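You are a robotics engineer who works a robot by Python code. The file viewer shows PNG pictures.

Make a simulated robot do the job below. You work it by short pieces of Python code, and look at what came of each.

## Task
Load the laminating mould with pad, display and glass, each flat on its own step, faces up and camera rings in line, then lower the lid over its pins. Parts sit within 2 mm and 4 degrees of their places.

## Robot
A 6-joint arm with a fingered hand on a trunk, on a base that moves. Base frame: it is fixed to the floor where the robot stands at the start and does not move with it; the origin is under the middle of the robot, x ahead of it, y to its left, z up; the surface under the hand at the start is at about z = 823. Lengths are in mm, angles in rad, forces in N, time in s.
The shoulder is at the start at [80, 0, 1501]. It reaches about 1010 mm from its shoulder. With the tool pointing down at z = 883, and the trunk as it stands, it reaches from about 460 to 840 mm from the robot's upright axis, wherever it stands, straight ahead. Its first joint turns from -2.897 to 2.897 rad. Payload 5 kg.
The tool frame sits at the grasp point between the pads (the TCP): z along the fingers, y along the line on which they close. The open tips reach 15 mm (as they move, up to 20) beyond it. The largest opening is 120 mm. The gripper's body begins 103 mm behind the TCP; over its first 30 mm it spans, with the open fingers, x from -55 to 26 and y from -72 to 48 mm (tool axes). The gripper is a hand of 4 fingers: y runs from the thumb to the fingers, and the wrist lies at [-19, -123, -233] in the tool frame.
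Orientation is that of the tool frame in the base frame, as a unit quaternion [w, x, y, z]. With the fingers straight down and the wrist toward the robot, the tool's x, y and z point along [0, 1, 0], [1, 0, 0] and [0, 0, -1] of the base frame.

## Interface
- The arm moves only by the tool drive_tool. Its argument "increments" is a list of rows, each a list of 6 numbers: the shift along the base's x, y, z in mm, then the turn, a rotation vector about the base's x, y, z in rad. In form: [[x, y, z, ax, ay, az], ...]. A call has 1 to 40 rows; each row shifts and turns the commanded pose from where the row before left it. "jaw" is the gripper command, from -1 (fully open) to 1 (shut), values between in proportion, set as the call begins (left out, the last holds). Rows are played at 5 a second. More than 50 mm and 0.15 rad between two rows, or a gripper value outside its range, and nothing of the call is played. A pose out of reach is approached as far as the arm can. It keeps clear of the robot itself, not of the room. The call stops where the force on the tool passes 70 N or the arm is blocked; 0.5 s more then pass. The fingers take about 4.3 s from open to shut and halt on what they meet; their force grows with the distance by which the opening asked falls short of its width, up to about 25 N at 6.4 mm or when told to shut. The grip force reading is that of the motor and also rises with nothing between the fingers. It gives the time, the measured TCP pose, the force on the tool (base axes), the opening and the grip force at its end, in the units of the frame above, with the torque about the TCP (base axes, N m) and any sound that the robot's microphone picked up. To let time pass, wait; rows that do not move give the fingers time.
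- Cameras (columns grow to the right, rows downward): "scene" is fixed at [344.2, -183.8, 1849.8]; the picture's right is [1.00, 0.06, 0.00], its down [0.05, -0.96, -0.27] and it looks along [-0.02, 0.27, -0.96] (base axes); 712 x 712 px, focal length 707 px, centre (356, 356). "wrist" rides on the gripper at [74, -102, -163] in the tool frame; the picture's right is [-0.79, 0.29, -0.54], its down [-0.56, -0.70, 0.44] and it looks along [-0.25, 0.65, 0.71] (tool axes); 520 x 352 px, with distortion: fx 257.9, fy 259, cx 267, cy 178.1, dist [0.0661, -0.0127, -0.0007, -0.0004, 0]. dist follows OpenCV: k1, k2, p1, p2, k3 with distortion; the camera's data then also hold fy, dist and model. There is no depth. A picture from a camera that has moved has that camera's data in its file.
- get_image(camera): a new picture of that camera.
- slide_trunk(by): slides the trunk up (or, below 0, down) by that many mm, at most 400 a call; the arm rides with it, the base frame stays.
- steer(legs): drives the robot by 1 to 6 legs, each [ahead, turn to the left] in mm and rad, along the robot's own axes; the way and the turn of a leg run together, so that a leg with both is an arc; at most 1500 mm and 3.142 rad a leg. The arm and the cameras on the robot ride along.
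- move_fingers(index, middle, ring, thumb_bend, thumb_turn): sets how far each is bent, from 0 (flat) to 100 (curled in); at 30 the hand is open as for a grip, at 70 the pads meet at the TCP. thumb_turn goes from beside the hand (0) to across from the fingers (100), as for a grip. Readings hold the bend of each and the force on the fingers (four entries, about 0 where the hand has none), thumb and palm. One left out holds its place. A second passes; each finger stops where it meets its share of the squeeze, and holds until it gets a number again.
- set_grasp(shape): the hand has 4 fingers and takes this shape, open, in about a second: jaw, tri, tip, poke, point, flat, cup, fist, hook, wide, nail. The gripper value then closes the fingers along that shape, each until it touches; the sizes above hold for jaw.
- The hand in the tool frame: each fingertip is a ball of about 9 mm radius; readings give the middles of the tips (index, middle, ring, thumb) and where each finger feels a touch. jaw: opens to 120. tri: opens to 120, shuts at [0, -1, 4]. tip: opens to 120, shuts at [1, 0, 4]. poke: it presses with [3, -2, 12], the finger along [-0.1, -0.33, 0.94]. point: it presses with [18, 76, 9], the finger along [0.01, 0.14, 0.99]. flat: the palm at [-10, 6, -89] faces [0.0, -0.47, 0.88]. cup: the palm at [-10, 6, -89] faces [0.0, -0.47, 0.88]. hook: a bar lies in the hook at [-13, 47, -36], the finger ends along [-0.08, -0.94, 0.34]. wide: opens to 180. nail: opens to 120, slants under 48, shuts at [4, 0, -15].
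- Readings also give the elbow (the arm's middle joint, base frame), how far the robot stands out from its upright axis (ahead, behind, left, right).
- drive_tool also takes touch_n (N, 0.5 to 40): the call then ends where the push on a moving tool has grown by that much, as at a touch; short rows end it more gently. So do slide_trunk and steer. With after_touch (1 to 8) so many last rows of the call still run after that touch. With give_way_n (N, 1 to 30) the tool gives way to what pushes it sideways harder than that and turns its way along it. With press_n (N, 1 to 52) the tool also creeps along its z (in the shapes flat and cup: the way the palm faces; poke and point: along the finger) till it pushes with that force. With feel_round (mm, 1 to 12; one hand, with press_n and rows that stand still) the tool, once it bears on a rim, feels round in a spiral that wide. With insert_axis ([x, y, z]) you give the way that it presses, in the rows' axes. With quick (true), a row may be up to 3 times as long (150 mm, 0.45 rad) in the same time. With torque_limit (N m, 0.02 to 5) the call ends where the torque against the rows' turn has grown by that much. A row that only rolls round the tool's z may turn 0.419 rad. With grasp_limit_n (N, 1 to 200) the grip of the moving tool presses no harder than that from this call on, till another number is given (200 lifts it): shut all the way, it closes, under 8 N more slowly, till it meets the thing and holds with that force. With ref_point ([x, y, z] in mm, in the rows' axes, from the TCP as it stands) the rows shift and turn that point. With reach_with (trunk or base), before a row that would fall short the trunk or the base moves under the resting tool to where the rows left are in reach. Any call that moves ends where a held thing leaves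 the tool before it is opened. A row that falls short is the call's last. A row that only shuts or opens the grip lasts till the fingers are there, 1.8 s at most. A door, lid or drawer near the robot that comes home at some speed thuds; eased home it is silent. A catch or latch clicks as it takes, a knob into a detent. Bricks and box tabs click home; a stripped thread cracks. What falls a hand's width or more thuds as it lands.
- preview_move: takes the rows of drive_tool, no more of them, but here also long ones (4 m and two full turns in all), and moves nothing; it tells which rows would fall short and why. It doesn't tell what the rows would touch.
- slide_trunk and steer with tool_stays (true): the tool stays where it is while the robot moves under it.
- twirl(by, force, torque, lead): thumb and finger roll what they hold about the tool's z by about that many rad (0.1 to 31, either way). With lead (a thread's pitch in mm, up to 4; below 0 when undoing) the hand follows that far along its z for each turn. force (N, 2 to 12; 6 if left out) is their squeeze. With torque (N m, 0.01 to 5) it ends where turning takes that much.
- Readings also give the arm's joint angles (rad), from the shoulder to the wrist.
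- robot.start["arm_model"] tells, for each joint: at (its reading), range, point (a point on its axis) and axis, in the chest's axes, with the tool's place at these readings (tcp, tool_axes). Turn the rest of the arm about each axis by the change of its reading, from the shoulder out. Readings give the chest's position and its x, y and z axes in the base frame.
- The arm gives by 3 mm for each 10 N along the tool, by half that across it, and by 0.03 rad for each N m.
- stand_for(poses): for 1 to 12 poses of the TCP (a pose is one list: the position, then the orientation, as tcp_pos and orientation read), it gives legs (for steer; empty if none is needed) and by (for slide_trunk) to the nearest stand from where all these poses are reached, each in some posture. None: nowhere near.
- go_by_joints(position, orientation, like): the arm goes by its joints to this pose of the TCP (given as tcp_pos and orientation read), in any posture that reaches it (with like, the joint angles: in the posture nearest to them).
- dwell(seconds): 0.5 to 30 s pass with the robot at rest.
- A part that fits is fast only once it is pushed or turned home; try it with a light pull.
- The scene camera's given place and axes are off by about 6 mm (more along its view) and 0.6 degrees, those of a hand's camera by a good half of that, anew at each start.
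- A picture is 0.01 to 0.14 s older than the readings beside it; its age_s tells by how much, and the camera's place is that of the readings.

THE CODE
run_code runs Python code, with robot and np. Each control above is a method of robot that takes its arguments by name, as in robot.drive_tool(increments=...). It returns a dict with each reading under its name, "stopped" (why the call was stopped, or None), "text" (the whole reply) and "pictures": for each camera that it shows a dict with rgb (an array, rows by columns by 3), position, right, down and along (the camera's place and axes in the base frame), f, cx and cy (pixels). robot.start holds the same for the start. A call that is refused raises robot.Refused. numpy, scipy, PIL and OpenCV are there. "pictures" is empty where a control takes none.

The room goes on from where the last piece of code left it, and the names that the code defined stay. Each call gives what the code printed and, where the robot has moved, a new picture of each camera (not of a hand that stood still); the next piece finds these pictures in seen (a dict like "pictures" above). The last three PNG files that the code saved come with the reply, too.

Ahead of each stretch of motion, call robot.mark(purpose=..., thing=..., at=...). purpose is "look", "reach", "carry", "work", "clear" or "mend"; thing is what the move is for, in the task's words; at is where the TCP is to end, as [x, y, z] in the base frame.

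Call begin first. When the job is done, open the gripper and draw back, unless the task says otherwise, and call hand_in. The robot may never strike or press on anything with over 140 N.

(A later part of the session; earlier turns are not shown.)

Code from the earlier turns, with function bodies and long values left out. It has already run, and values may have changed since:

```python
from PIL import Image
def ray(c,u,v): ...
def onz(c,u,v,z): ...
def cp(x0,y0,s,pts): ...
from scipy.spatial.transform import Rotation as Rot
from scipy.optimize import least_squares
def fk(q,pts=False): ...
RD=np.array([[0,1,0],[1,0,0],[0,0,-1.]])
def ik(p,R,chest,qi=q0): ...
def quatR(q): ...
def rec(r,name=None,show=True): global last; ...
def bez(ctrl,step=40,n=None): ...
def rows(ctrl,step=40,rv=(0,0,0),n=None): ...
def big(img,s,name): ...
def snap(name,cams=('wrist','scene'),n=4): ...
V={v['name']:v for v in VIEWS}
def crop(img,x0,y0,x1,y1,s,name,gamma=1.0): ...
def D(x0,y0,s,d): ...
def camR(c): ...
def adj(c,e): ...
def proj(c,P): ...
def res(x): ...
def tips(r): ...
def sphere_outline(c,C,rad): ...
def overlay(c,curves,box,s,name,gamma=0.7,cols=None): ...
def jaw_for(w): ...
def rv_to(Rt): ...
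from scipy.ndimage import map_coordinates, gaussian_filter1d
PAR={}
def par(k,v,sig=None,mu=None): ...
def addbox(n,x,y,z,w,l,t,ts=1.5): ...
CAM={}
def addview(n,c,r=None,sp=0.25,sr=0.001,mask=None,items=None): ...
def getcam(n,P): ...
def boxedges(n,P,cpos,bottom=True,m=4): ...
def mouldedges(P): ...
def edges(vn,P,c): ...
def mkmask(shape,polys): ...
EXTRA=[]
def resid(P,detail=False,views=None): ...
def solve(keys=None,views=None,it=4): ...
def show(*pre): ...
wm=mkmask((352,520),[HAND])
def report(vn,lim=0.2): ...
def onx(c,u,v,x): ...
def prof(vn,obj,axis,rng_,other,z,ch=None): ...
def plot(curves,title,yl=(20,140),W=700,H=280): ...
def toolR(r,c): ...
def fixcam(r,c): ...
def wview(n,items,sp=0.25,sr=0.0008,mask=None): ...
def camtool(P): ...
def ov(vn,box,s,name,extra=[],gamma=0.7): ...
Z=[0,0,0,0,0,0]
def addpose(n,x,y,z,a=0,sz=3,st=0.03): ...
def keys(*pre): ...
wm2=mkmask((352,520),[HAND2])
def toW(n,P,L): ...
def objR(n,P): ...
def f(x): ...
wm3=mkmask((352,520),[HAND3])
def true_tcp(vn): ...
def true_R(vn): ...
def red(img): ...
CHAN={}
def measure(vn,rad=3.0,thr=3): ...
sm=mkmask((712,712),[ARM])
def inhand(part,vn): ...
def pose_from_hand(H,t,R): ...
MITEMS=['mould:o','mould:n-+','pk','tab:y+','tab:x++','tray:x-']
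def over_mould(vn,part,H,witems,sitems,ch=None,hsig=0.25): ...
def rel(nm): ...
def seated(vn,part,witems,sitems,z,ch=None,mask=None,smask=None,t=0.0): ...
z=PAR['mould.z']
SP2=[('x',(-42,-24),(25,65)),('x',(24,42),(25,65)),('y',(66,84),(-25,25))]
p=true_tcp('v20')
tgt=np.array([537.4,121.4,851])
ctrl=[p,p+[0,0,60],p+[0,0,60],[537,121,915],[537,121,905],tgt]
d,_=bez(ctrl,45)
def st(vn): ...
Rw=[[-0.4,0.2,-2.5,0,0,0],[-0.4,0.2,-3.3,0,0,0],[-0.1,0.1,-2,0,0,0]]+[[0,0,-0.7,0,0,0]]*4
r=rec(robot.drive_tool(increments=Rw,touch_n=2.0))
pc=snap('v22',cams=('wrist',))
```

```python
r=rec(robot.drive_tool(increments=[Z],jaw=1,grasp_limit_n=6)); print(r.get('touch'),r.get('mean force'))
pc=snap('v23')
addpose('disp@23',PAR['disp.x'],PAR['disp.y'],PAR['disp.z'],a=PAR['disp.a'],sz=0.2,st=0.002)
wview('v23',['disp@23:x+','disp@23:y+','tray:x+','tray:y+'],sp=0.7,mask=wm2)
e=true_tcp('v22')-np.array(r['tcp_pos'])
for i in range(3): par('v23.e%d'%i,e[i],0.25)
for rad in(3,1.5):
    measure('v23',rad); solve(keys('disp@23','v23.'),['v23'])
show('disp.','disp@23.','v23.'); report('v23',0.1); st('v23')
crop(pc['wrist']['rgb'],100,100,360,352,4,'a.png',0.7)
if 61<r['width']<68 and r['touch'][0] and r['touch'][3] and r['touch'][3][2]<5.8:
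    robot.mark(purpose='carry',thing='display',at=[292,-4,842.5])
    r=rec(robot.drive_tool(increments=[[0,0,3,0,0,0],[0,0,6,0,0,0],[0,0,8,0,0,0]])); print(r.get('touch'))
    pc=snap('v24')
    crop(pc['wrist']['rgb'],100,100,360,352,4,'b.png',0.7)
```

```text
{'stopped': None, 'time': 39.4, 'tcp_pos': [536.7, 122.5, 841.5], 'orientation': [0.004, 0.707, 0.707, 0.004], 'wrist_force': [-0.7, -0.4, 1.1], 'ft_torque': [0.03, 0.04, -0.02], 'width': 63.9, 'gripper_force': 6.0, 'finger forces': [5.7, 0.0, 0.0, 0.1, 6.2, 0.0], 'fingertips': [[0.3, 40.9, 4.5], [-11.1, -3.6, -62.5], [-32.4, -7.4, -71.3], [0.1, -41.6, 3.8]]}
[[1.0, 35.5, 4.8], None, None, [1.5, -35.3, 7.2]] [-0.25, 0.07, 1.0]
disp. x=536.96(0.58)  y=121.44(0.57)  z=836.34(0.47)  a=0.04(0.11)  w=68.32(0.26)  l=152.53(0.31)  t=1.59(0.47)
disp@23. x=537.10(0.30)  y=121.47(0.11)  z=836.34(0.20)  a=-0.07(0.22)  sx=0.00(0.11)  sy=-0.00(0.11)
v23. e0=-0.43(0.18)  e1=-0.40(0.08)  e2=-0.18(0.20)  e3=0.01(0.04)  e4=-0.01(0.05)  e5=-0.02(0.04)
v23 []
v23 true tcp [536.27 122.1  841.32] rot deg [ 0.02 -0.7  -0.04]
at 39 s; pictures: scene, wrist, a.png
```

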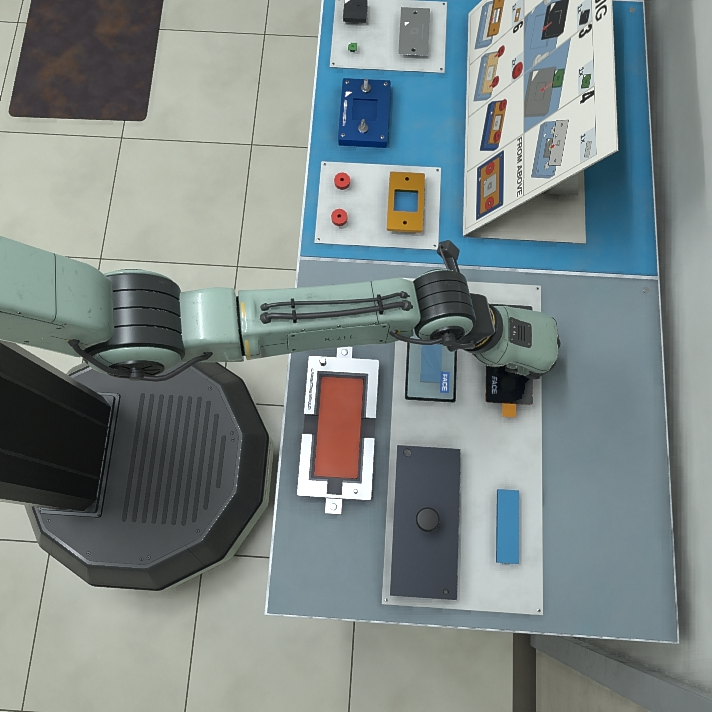

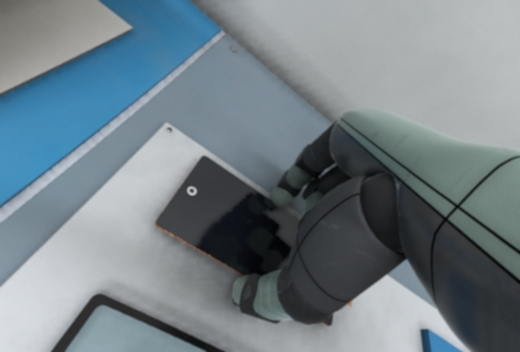

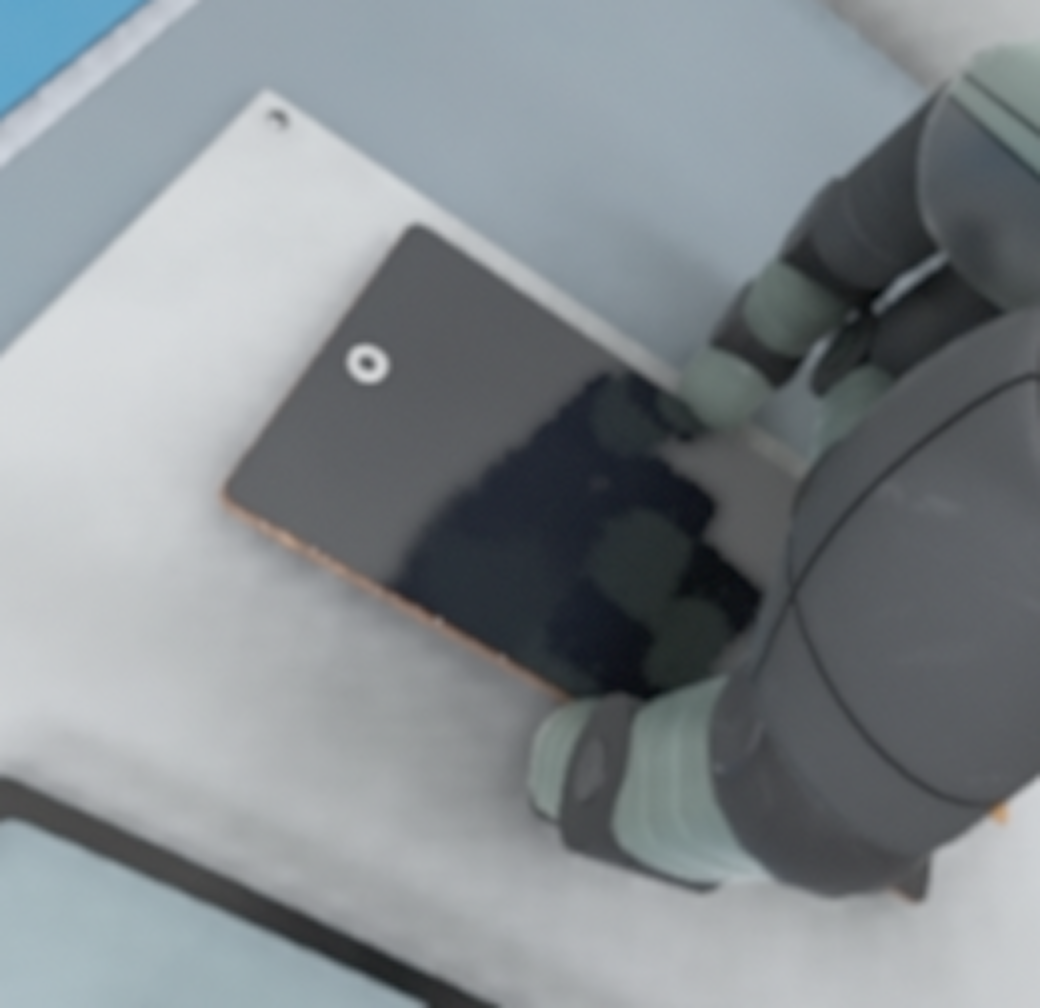

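```python
robot.mark(purpose='carry',thing='display',at=[291,-3.5,842.5])
r=rec(robot.drive_tool(increments=[[0,0,3,0,0,0],[0,0,6,0,0,0],[0,0,8,0,0,0]])); print(r.get('touch'))
pc=snap('v24')
a,b=V['v23']['pics']['wrist']['avg'].mean(2),pc['wrist']['avg'].mean(2)
crop(np.dstack([a,b,b]),100,100,360,352,4,'a.png',0.7)
```

```text
{'stopped': None, 'time': 40.5, 'tcp_pos': [535.6, 121.9, 857.5], 'orientation': [0.004, 0.707, 0.707, 0.003], 'wrist_force': [-0.2, 0.2, -0.6], 'ft_torque': [0.01, -0.02, -0.01], 'width': 53.3, 'gripper_force': 6.0, 'finger forces': [4.6, 0.1, 0.0, 0.0, 4.7, 0.1], 'fingertips': [[0.3, 35.0, 5.4], [-12.1, -2.4, -69.2], [-32.9, -4.1, -77.8], [0.6, -37.1, 3.4]]}
[[-0.5, 28.4, 6.4], None, None, [-6.8, -39.7, 14.1]]
at 41 s; pictures: scene, wrist, a.png
```

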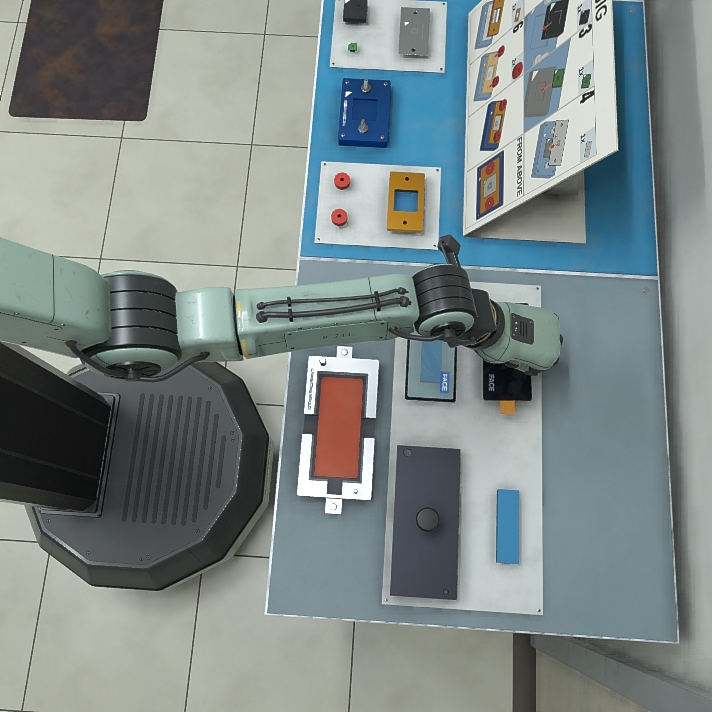

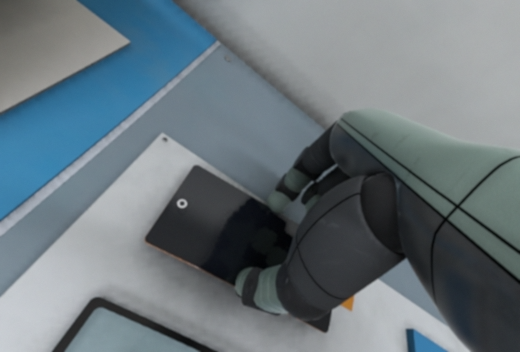

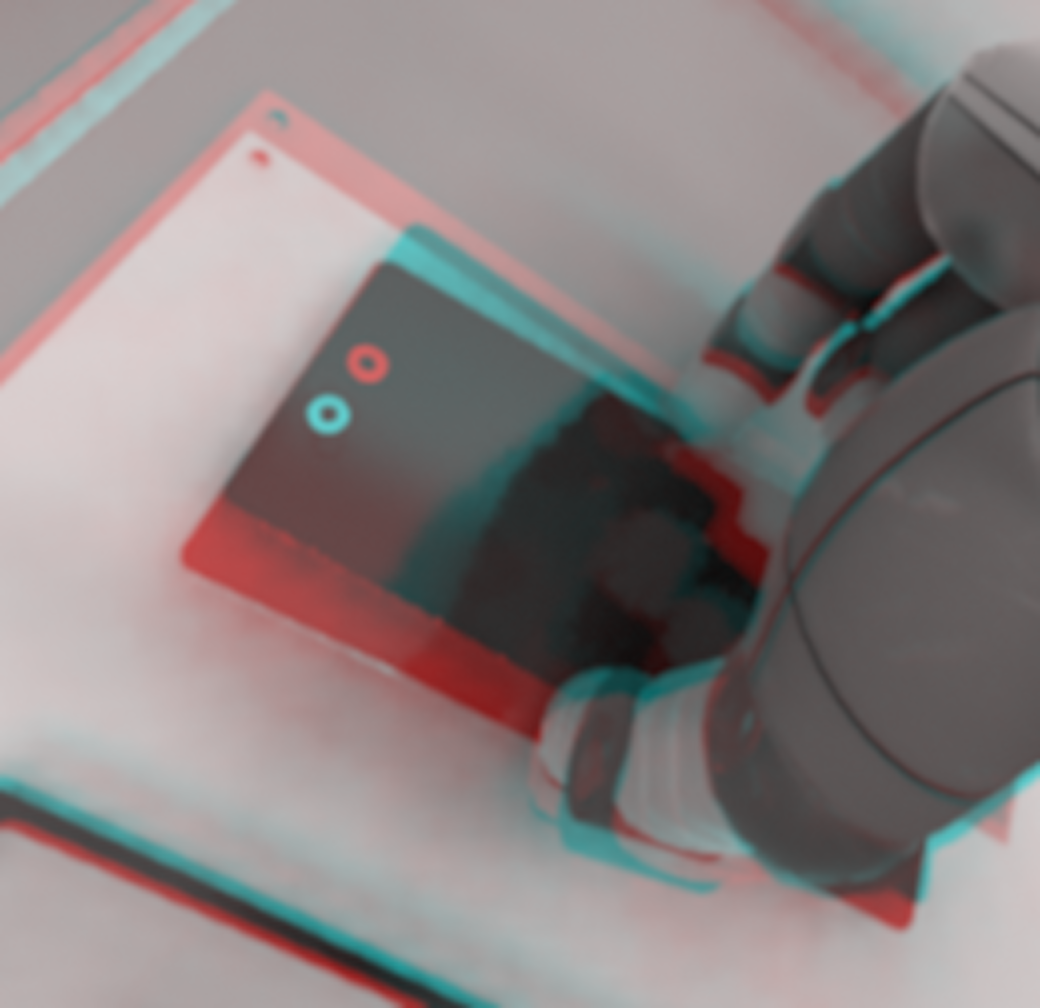

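```python
def blob(c,uv0,rad=7,sign=1,ch=(1/3,1/3,1/3)):
    img=c.get('raw',c.get('avg',c['rgb'])).astype(np.float32)@np.array(ch,np.float32); uv=np.array(uv0,float)
    for _ in range(6):
        g=np.arange(-rad,rad+.01,0.25); X,Y=np.meshgrid(g,g); m=X**2+Y**2<=rad**2
        I=sign*map_coordinates(img,[uv[1]+Y,uv[0]+X],order=1); lo,hi=np.percentile(I[m],25),I[m].max()
        w=np.clip((I-lo)/(hi-lo)-0.3,0,0.3)*m
        uv=uv+[(w*X).sum()/w.sum(),(w*Y).sum()/w.sum()]
    return uv
def toL(n,X): return (np.array(X)-[PAR[n+'.'+k] for k in'xyz'])@objR(n,PAR)
for vn,ob,rad in[('S0','disp',4),('v1','disp',9),('v21','disp',8),('v22','disp',8),('v23','disp@23',8)]:
    c=getcam(vn,PAR); z=PAR[ob+'.z']
    uv=blob(CAM[vn]['c'],proj(c,toW(ob,PAR,[0,68,z])),rad); print(vn,toL(ob,onz(c,*uv,z)))
c=getcam('S0',PAR)
for q in cp(385,280,6,[(702,742),(788,746),(787,825),(701,822)]): print('tail',toL('disp',onz(c,*q,835)))
z=PAR['disp.z']
Image.fromarray(np.vstack([plot([prof(vn,'disp','x',(-42,-26),rg,z,ch) for ch in range(3)],vn,yl=(20,200),W=1000) for vn,rg in[('v21',(40,70)),('v22',(40,70)),('v1',(-70,0))]])).save('c.png')
crop(V['v24']['pics']['wrist']['rgb'],120,130,370,352,5,'a.png',0.6)
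crop(V['v24']['pics']['scene']['rgb'],460,285,570,425,8,'b.png',0.6)
```

```text
S0 [-0.05 68.22  0.  ]
v1 [ 0.05 68.29  0.  ]
v21 [ 0.1  68.07  0.  ]
v22 [ 0.04 67.97  0.  ]
v23 [-0.44 67.94  0.  ]
tail [-10.49 -77.13  -1.34]
tail [ 10.37 -76.82  -1.34]
tail [ 10.18 -96.36  -1.34]
tail [-10.57 -96.92  -1.34]
at 41 s; pictures: c.png, a.png, b.png
```

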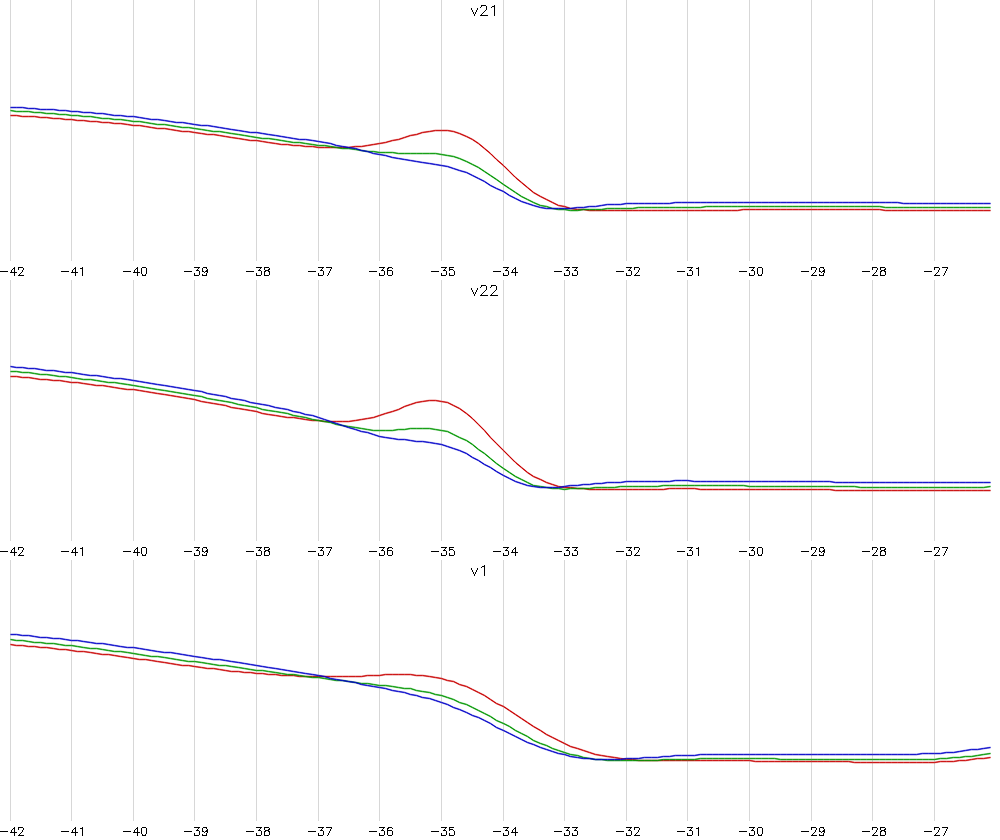

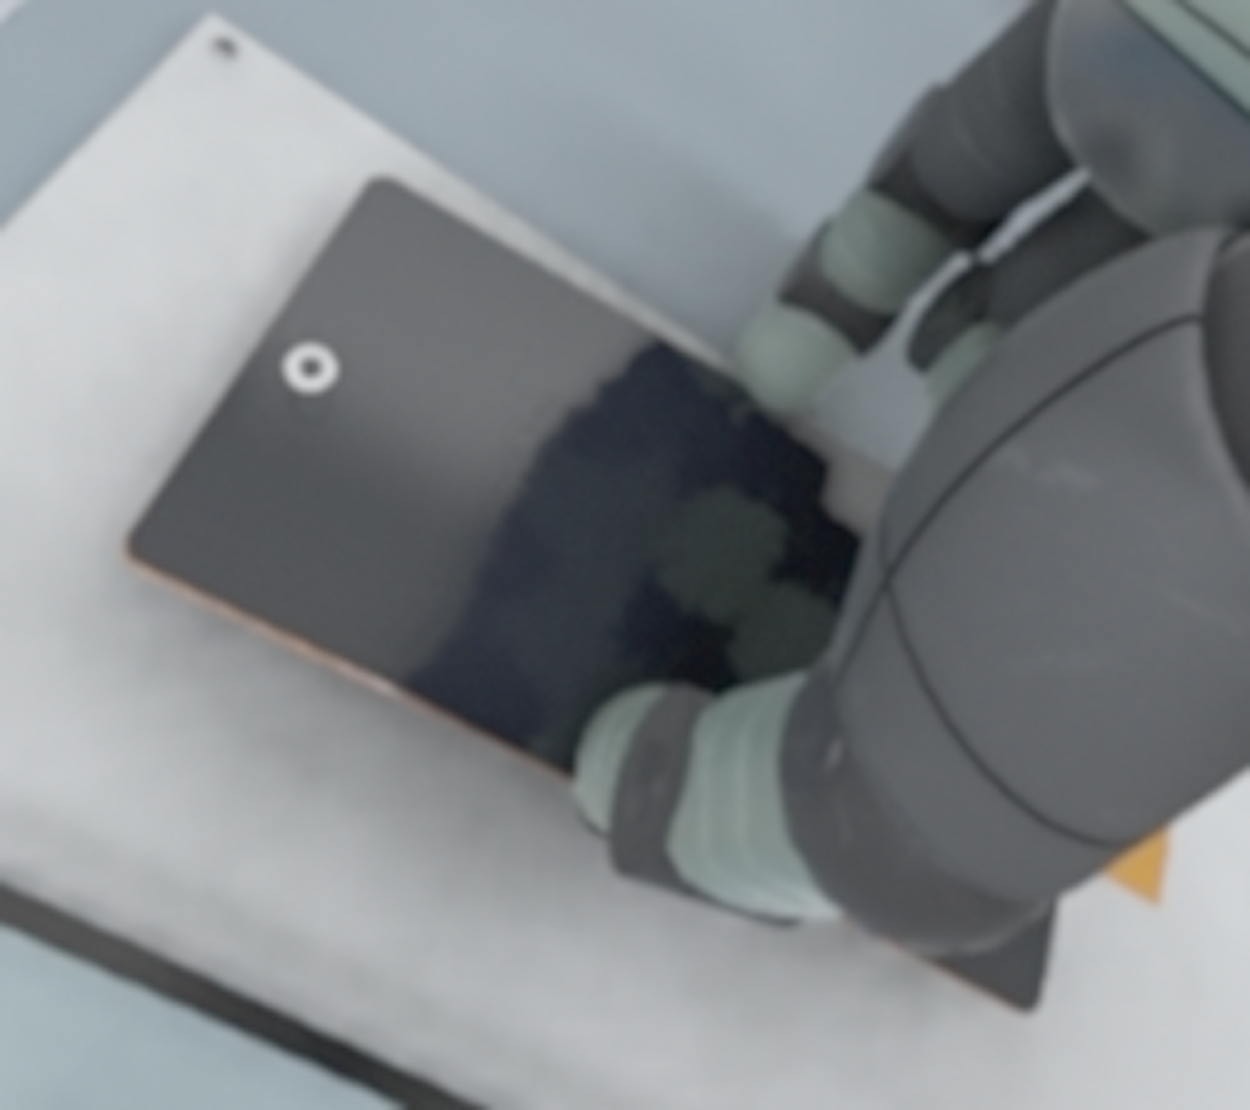

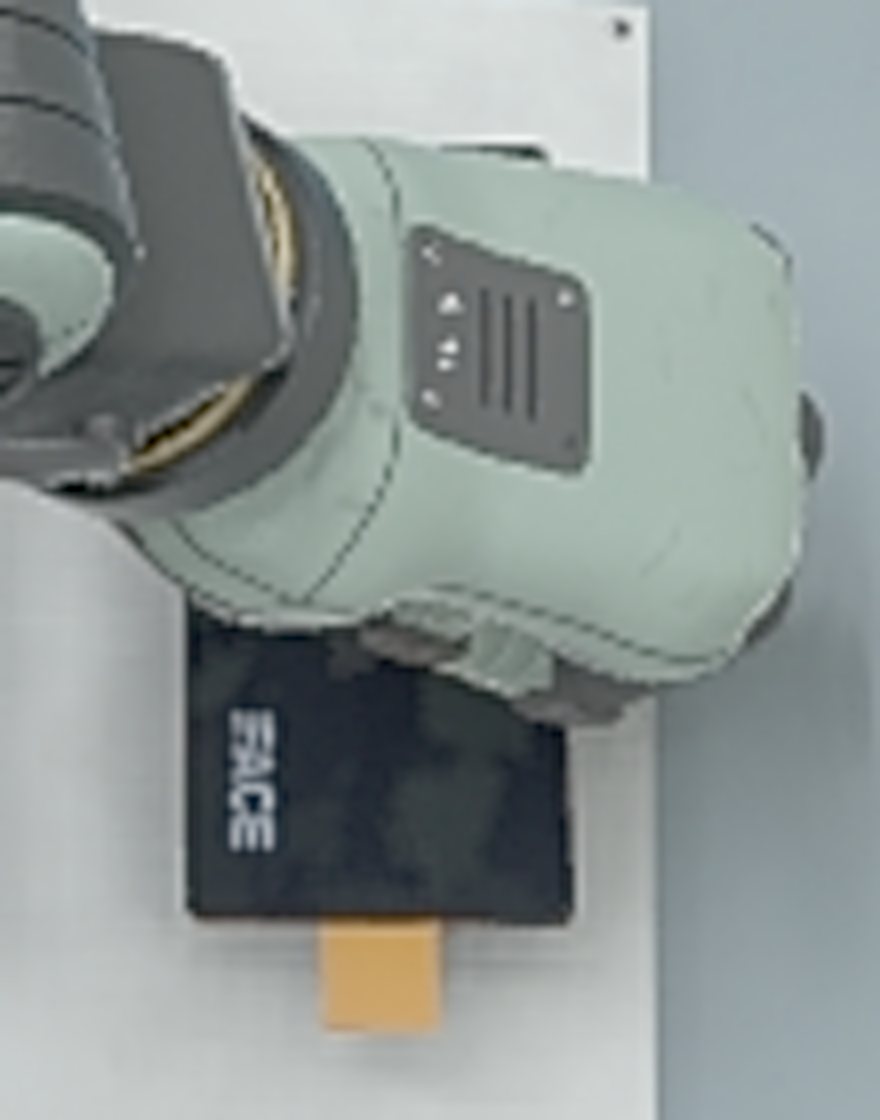

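```python
def boxedges(n,P,cpos,bottom=True,m=4):
    d=n.split('@')[0]
    if d.startswith('disp'): bottom=False
    w,l,z,t=P[d+'.w']/2,P[d+'.l']/2,P[n+'.z'],P[d+'.t']; E={}
    rel=cpos[:2]-[P[n+'.x'],P[n+'.y']]
    for s,nm in((1,'+'),(-1,'-')):
        zz=z-t if (bottom and s*rel[0]>w) else z
        E[n+':x'+nm]=toW(n,P,[[s*w,-l+m,zz],[s*w,l-m,zz]])
        zz=z-t if (bottom and s*rel[1]>l) else z
        if d.startswith('disp') and s<0:
            E[n+':y-a']=toW(n,P,[[-w+m,-l,z],[-14,-l,z]]); E[n+':y-b']=toW(n,P,[[14,-l,z],[w-m,-l,z]])
        else: E[n+':y'+nm]=toW(n,P,[[-w+m,s*l,zz],[w-m,s*l,zz]])
        if d.startswith('disp'):
            E[n+':tx'+nm]=toW(n,P,[[s*P['tail.w']/2,-l-4,z-P['tail.d']],[s*P['tail.w']/2,-P['tail.l']+2,z-P['tail.d']]])
    if d.startswith('disp'): E[n+':ty']=toW(n,P,[[-8.5,-P['tail.l'],z-P['tail.d']],[8.5,-P['tail.l'],z-P['tail.d']]])
    return E
par('tail.w',20.6,2);par('tail.l',96.6,2);par('tail.d',1.2,0.5); par('disp.t',2.3,0.3)
for rad in(2,1.5):
    measure('S0',rad); solve(keys('tail.','disp.x','disp.y','disp.w','disp.l'),['S0','v1','v2','v21','v22'],it=2)
show('disp.','tail.')
HANDn=np.array([[520,135],[400,105],[340,100],[300,140],[262,192],[266,214],[292,220],[280,262],[232,264],[230,298],[275,320],[305,324],[335,313],[356,298],[365,352],[520,352]])
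wmn=mkmask((352,520),[HANDn])
addpose('disp@24',530,121,847,a=0.02,sz=5,st=0.14); PAR['disp@24.sx']=0.12; PAR['disp@24.sy']=-0.08
wview('v24',['disp@24:x','disp@24:y','disp@24:t','tray:x+','tray:y+'],sp=0.6,mask=wmn); CAM['v24']['held']='disp@24'
addview('S24',V['v24']['pics']['scene'],mask=mkmask((712,712),[[[440,260],[500,298],[530,305],[570,310],[570,380],[520,378],[500,367],[440,365]]]),items=['disp@24:x','disp@24:y-','disp@24:t'])
c=getcam('v24',PAR); cs=getcam('S24',PAR); ks=keys('disp@24')
pw=cp(120,130,5,[(123,550),(378,168),(1036,1015),(310,367)]); ps=cp(460,285,8,[(186,914),(576,925)])
def f(x):
    P=dict(PAR); P.update(zip(ks,x)); z=x[2]
    return np.r_[(proj(c,toW('disp@24',P,[[-34.1,76.2,z],[34.1,76.2,z],[-34.1,-76.2,z],[0,68.1,z]]))-pw).ravel(),(proj(cs,toW('disp@24',P,[[-34.1,-76.2,z],[34.1,-76.2,z]]))-ps).ravel()]
s=least_squares(f,[PAR[k] for k in ks]); PAR.update(zip(ks,s.x)); show('disp@24.'); print(s.fun)
def addring(vn,ob,rad,y=68.1,sign=1):
    c=getcam(vn,PAR); uv=blob(CAM[vn]['c'],proj(c,toW(ob,PAR,[0,y,PAR[ob+'.z']])),rad,sign)
    fn=lambda P:(proj(getcam(vn,P),toW(ob,P,[0,y,P[ob+'.z']]))-uv)/0.15
    EXTRA.append(fn); return fn
BASE_EXTRA=EXTRA[:4]; EXTRA[:]=[]
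fn=addring('v24','disp@24',8)
for rad in(2,1.5):
    measure('v24',rad); measure('S24',rad); solve(keys('disp@24','v24.'),['v24','S24'])
show('disp@24.','v24.'); report('v24',0.1); report('S24',0.1); print(fn(PAR)*0.15); st('v24')
HD=inhand('disp@24','v24'); print(HD[0], 'edges in tool',HD[0]+HD[1]@[34.1,0,0],HD[0]+HD[1]@[-34.1,-6,0])
a,b=V['v6']['pics']['wrist']['avg'].mean(2),V['v11']['pics']['wrist']['avg'].mean(2); a=a/a[120:160,380:480].mean()*100; b=b/b[120:160,380:480].mean()*100
crop(np.dstack([a,b,b]),215,150,345,330,7,'a.png',0.7)
```

```text
disp. x=536.78(0.08)  y=121.22(0.08)  z=836.34(0.47)  a=0.04(0.11)  w=68.61(0.17)  l=152.96(0.16)  t=2.30(0.47)
tail. w=20.14(0.29)  l=96.06(0.24)  d=1.41(0.43)
disp@24. x=531.16(0.00)  y=121.51(0.00)  z=846.01(0.00)  a=1.13(0.00)  sx=10.42(0.00)  sy=-6.55(0.00)
[-0.72 -0.34  0.19  0.36  0.    0.26  0.41  0.02  0.43  0.72  0.32 -0.49]
disp@24. x=530.23(0.19)  y=121.64(0.10)  z=846.44(0.39)  a=1.14(0.09)  sx=8.95(0.36)  sy=-5.37(0.23)
v24. e0=-0.29(0.20)  e1=0.09(0.09)  e2=-0.04(0.32)  e3=0.03(0.04)  e4=0.01(0.05)  e5=-0.03(0.04)
v24 [('disp@24:ty', 3, -0.22, 0.06)]
S24 [('disp@24:tx+', 6, 0.13, 0.03), ('disp@24:y-b', 8, -0.29, 0.21), ('disp@24:tx-', 6, -0.1, 0.18), ('disp@24:ty', 8, -0.1, 0.11)]
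[0.2  0.03]
v24 true tcp [535.31 121.99 857.46] rot deg [-0.02 -0.71  0.01]
[-0.35 -5.22 10.96] edges in tool [ 0.31 28.52  6.07] [ -6.99 -38.92  15.3 ]
at 41 s; pictures: a.png
```

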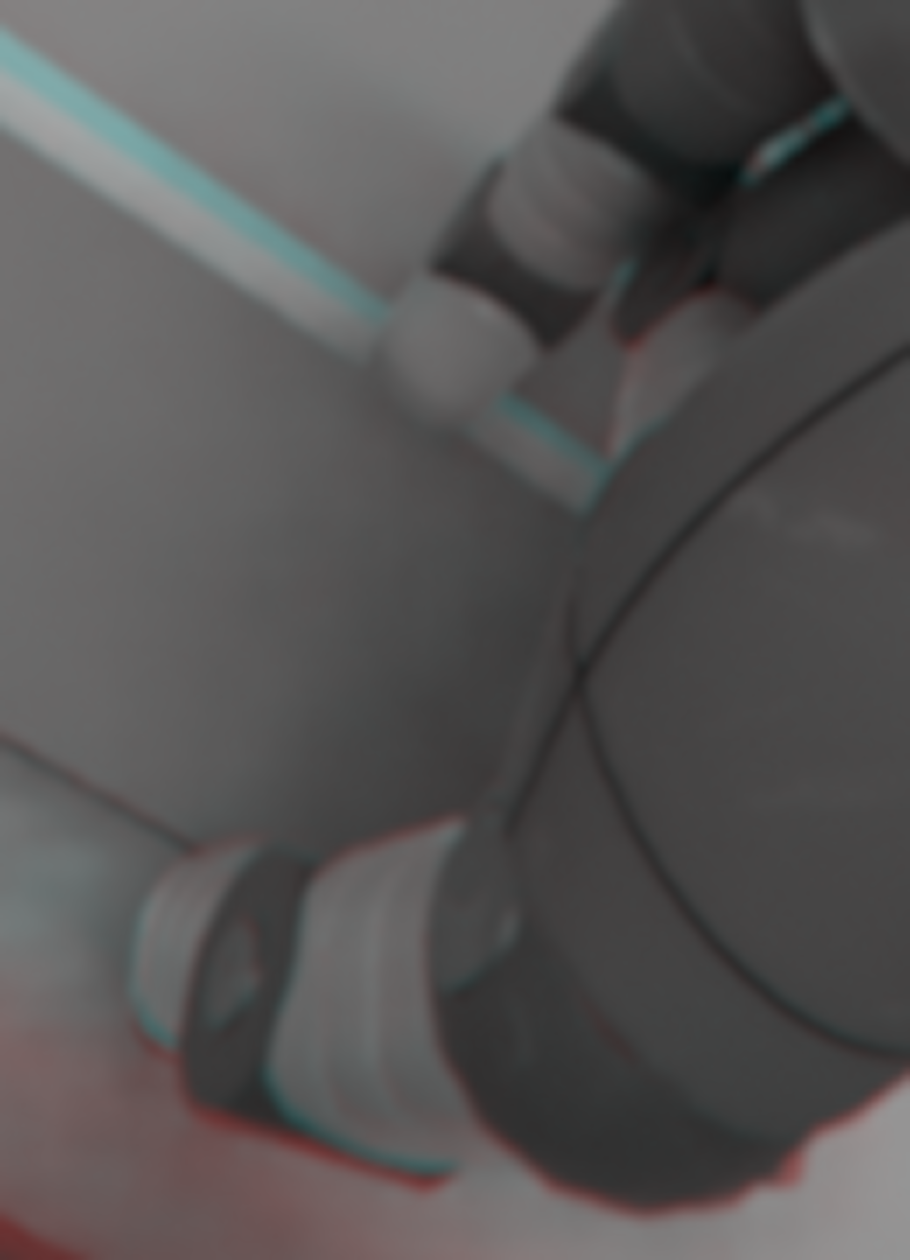

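```python
robot.mark(purpose='mend',thing='display',at=[541.8,121.8,849.6])
Rw=[[2.2,0,-0.5,0,0,0],[2.6,-0.2,-1,0,0,0],[1.5,0,-1.3,0,0,0]]+[[0,0,-1.25,0,0,0]]*4
r=rec(robot.drive_tool(increments=Rw,touch_n=2.5)); print(r.get('touch'))
pc=snap('v25')
crop(pc['wrist']['rgb'],120,130,370,352,4,'a.png',0.6)
```

```text
{'stopped': None, 'time': 42.4, 'tcp_pos': [543.8, 121.0, 849.7], 'orientation': [0.004, 0.707, 0.707, 0.006], 'wrist_force': [1.0, 0.2, -0.6], 'ft_torque': [-0.01, -0.01, 0.01], 'width': 53.0, 'gripper_force': 6.2, 'finger forces': [5.2, 0.1, 0.1, 0.1, 5.4, 0.0], 'fingertips': [[0.3, 35.0, 5.4], [-12.1, -2.4, -69.2], [-32.9, -4.1, -77.8], [0.6, -37.1, 3.4]]}
[[0.5, 29.0, 4.4], None, None, [-6.5, -39.4, 14.1]]
at 42 s; pictures: scene, wrist, a.png
```

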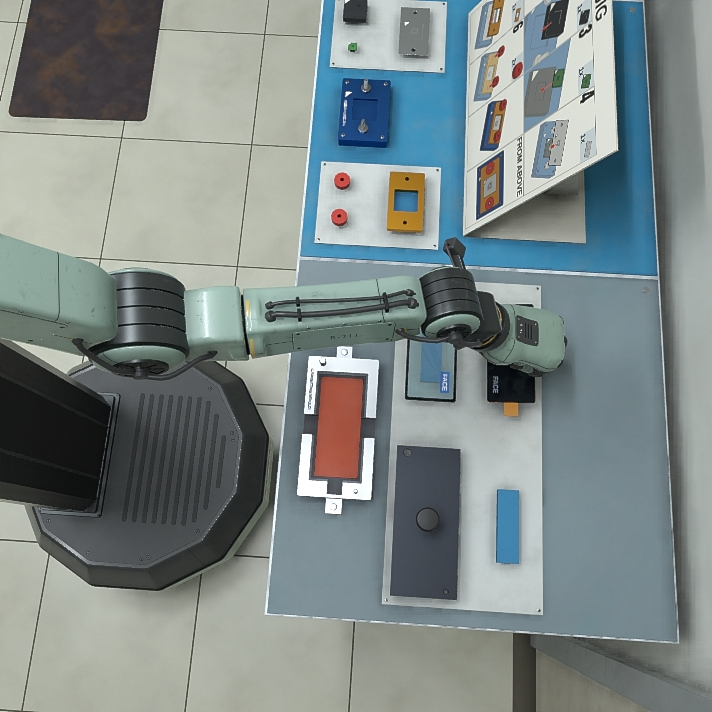

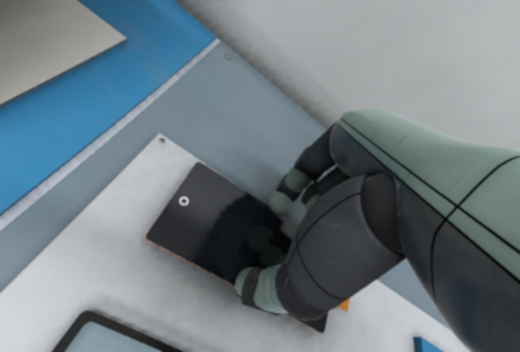

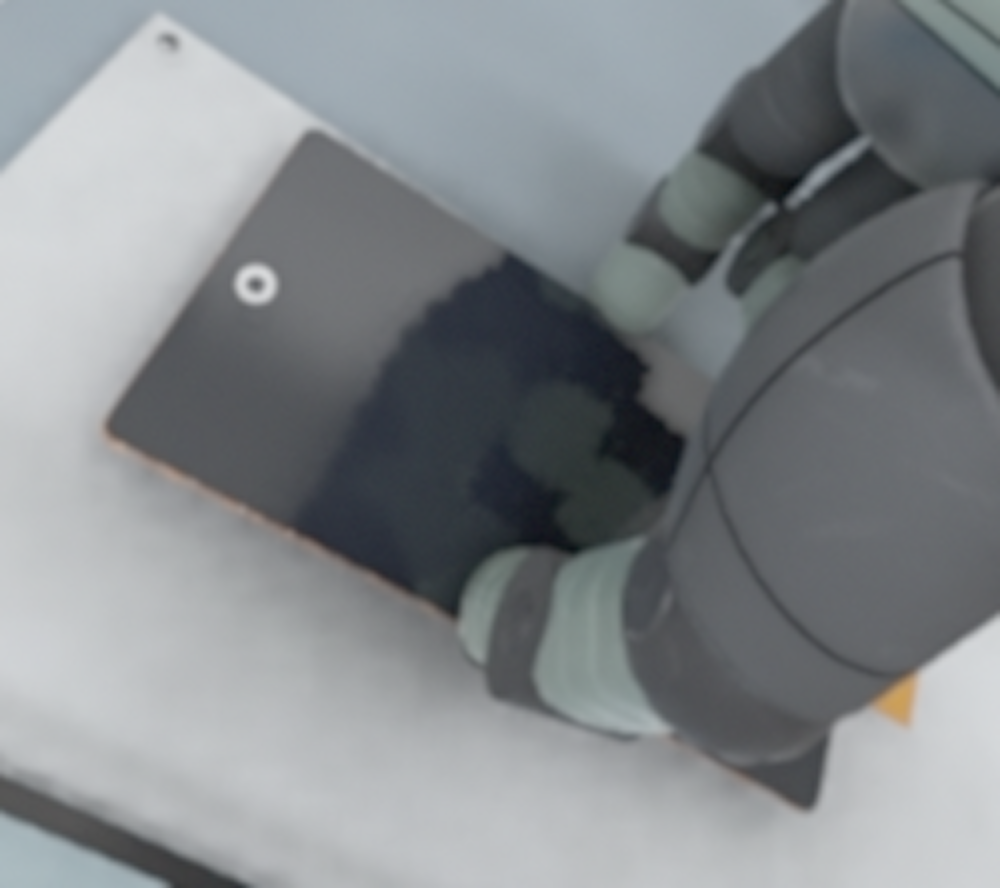

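```python
r=rec(robot.drive_tool(increments=[[0,0,-1,0,0,0],[0,0,-0.8,0,0,0]],touch_n=2.5)); print(r.get('touch'),r['bend'])
r=rec(robot.move_fingers(index=48,thumb_bend=36)); print(r['text'])
pc=snap('v26')
crop(pc['wrist']['rgb'],120,130,370,352,4,'a.png',0.6)
```

```text
{'stopped': None, 'time': 43.2, 'tcp_pos': [544.3, 122.1, 848.5], 'orientation': [0.004, 0.707, 0.707, 0.006], 'wrist_force': [-1.3, -0.3, 2.2], 'ft_torque': [0.02, 0.05, -0.01], 'width': 52.7, 'gripper_force': 5.6, 'finger forces': [5.2, 0.0, 0.0, 0.1, 5.9, 0.0], 'fingertips': [[0.1, 34.9, 3.7], [-12.1, -2.4, -69.2], [-32.9, -4.1, -77.8], [0.6, -37.1, 3.4]]}
[[0.8, 29.2, 4.7], None, None, [-5.8, -39.3, 14.2]] [52.0, 100.0, 100.0, 53.0, 100.0]
{'stopped': None, 'time': 44.5, 'tcp_pos': [544.7, 122.9, 847.8], 'orientation': [0.004, 0.707, 0.707, 0.006], 'wrist_force': [-0.7, 0.6, -0.3], 'ft_torque': [0.03, -0.03, 0.01], 'width': 81.4, 'gripper_force': 0.0, 'finger forces': [0.0, 0.0, 0.0, 0.0, 0.1, 0.1], 'fingertips': [[-1.2, 40.1, 4.0], [-12.1, -2.4, -69.2], [-32.9, -4.1, -77.8], [-4.1, -56.1, 3.8]]}
time: 44.5
tcp_pos: [544.7, 122.9, 847.8]
orientation: [0.004, 0.707, 0.707, 0.006]
wrist_force: [-0.7, 0.6, -0.3]
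mean force: [-0.4, 0.1, 0.71]
ft_torque: [0.03, -0.03, 0.01]
width: 81.4
gripper_force: 0.0
shape: fingers
bend: [49.0, 100.0, 100.0, 39.0, 100.0]
finger forces: [0.0, 0.0, 0.0, 0.0, 0.1, 0.1]
fingertips: [[-1.2, 40.1, 4.0], [-12.1, -2.4, -69.2], [-32.9, -4.1, -77.8], [-4.1, -56.1, 3.8]]
joint angles: [-0.194, 0.424, 0.0, 1.063, -0.159, -0.843, 0.258]
elbow: [86.7, 38.0, 1144.4]
trunk travel left (down, up): [-780.0, 60.0]
robot x, y, heading: [-187.9, -0.6, 0.0]
stands out: [800.0, 296.0, 338.0, 338.0]
chest position: [-190.6, 0.3, 1499.7]
chest axes: [[1.0, -0.0018, -0.0001], [0.0018, 1.0, 0.0], [0.0001, 0.0, 1.0]]
at 45 s; pictures: scene, wrist, a.png
```

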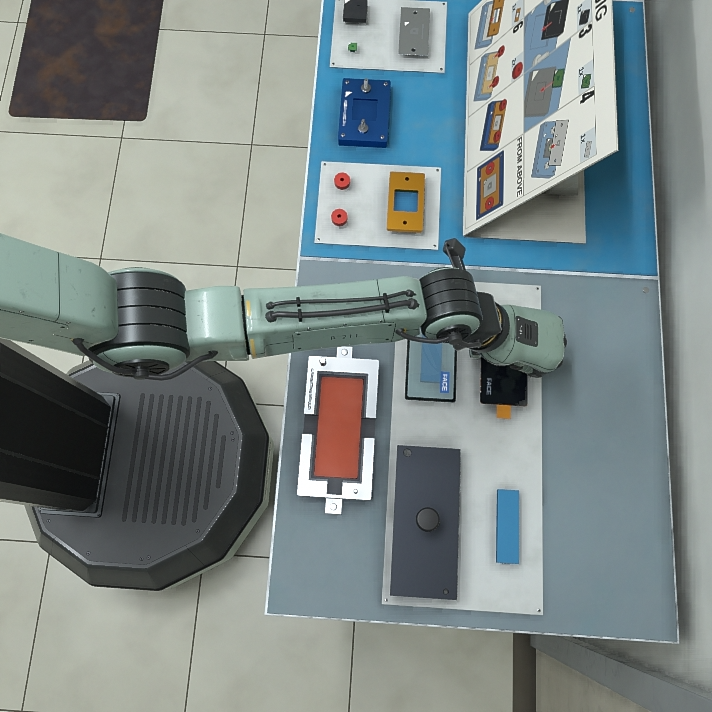

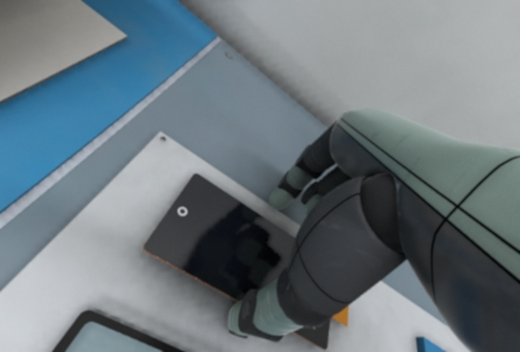

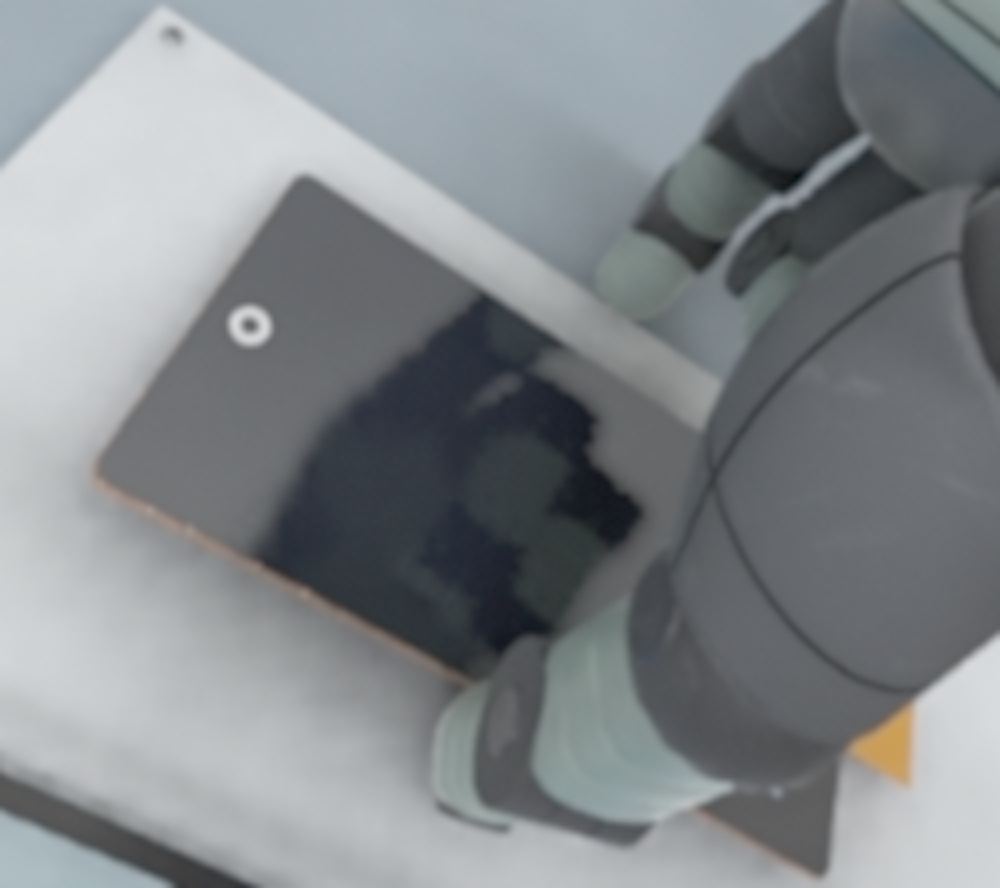

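```python
r=rec(robot.dwell(seconds=0.5)); print(r['bend'])
pc=snap('v27')
EXTRA[:]=[]
addpose('disp@27',529,120,PAR['disp.z'],a=0.0,sz=0.2,st=0.002)
HANDa=np.array([[520,135],[400,105],[340,100],[300,140],[262,192],[266,216],[292,222],[280,270],[262,282],[240,286],[222,308],[222,336],[282,345],[300,331],[335,323],[356,298],[365,352],[520,352]])
wma=mkmask((352,520),[HANDa])
wview('v27',['disp@27:x','disp@27:y','disp@27:t','tray:x+','tray:y+'],sp=0.6,mask=wma)
smd=mkmask((712,712),[[[440,260],[500,298],[530,305],[570,310],[570,380],[520,378],[500,367],[440,365]]])
addview('S27',pc['scene'],mask=smd,items=['disp@27:x','disp@27:y-','disp@27:t'])
c=getcam('v27',PAR); z=PAR['disp.z']
q=np.array([onz(c,*p,z) for p in cp(120,130,4,[(92,470),(301,168),(826,882),(249,326)])]); print(q)
v=q[0]-q[2]; a=np.arctan2(-v[0],v[1]); PAR['disp@27.a']=a; PAR['disp@27.x']=q[3,0]+68.1*np.sin(a); PAR['disp@27.y']=q[3,1]-68.1*np.cos(a)
fn=addring('v27','disp@27',8)
for rad in(3,2,1.5):
    measure('v27',rad); measure('S27',rad); solve(keys('disp@27','v27.'),['v27','S27'])
show('disp@27.','v27.'); report('v27',0.1); report('S27',0.1); print(fn(PAR)*0.15); st('v27')
c=getcam('v27',PAR); tp=true_tcp('v27')+np.array(r['fingertips'])@true_R('v27').T; print(tp)
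ov('v27',(120,130,370,352),5,'a.png',[sphere_outline(c,tp[i],9) for i in (0,3)])
```

```text
{'stopped': None, 'time': 45.1, 'tcp_pos': [544.7, 122.9, 847.8], 'orientation': [0.004, 0.707, 0.707, 0.006], 'wrist_force': [1.1, 0.7, -0.4], 'ft_torque': [0.0, 0.03, 0.0], 'width': 87.0, 'gripper_force': 0.0, 'finger forces': [0.0, 0.1, 0.0, 0.1, 0.0, 0.0], 'fingertips': [[0.8, 40.7, 5.5], [-12.1, -2.4, -69.2], [-32.9, -4.1, -77.8], [-5.0, -60.8, 4.5]]}
[48.0, 100.0, 100.0, 35.0, 100.0]
[[497.58 195.44 836.34]
 [565.4  195.65 836.34]
 [496.34  43.23 836.34]
 [530.87 187.55 836.34]]
disp@27. x=529.18(0.11)  y=118.75(0.08)  z=836.25(0.17)  a=-0.22(0.06)  sx=-0.00(0.10)  sy=-0.09(0.09)
v27. e0=-1.46(0.14)  e1=-0.65(0.07)  e2=-0.43(0.20)  e3=0.00(0.04)  e4=0.01(0.04)  e5=0.01(0.04)
v27 [('disp@27:x-', 43, -0.1, 0.25), ('disp@27:y-a', 6, 0.25, 0.09), ('disp@27:tx-', 4, 0.11, 0.11), ('disp@27:ty', 6, -0.25, 0.14)]
S27 [('disp@27:x+', 19, 0.15, 0.1), ('disp@27:tx-', 6, 0.14, 0.02)]
[ 0.1  -0.03]
v27 true tcp [543.24 122.25 847.37] rot deg [ 0.06 -0.76 -0.02]
[[584.01 123.04 842.41]
 [539.92 110.08 916.52]
 [538.1   89.27 925.07]
 [482.5  117.28 842.06]]
at 45 s; pictures: scene, wrist, a.png
```

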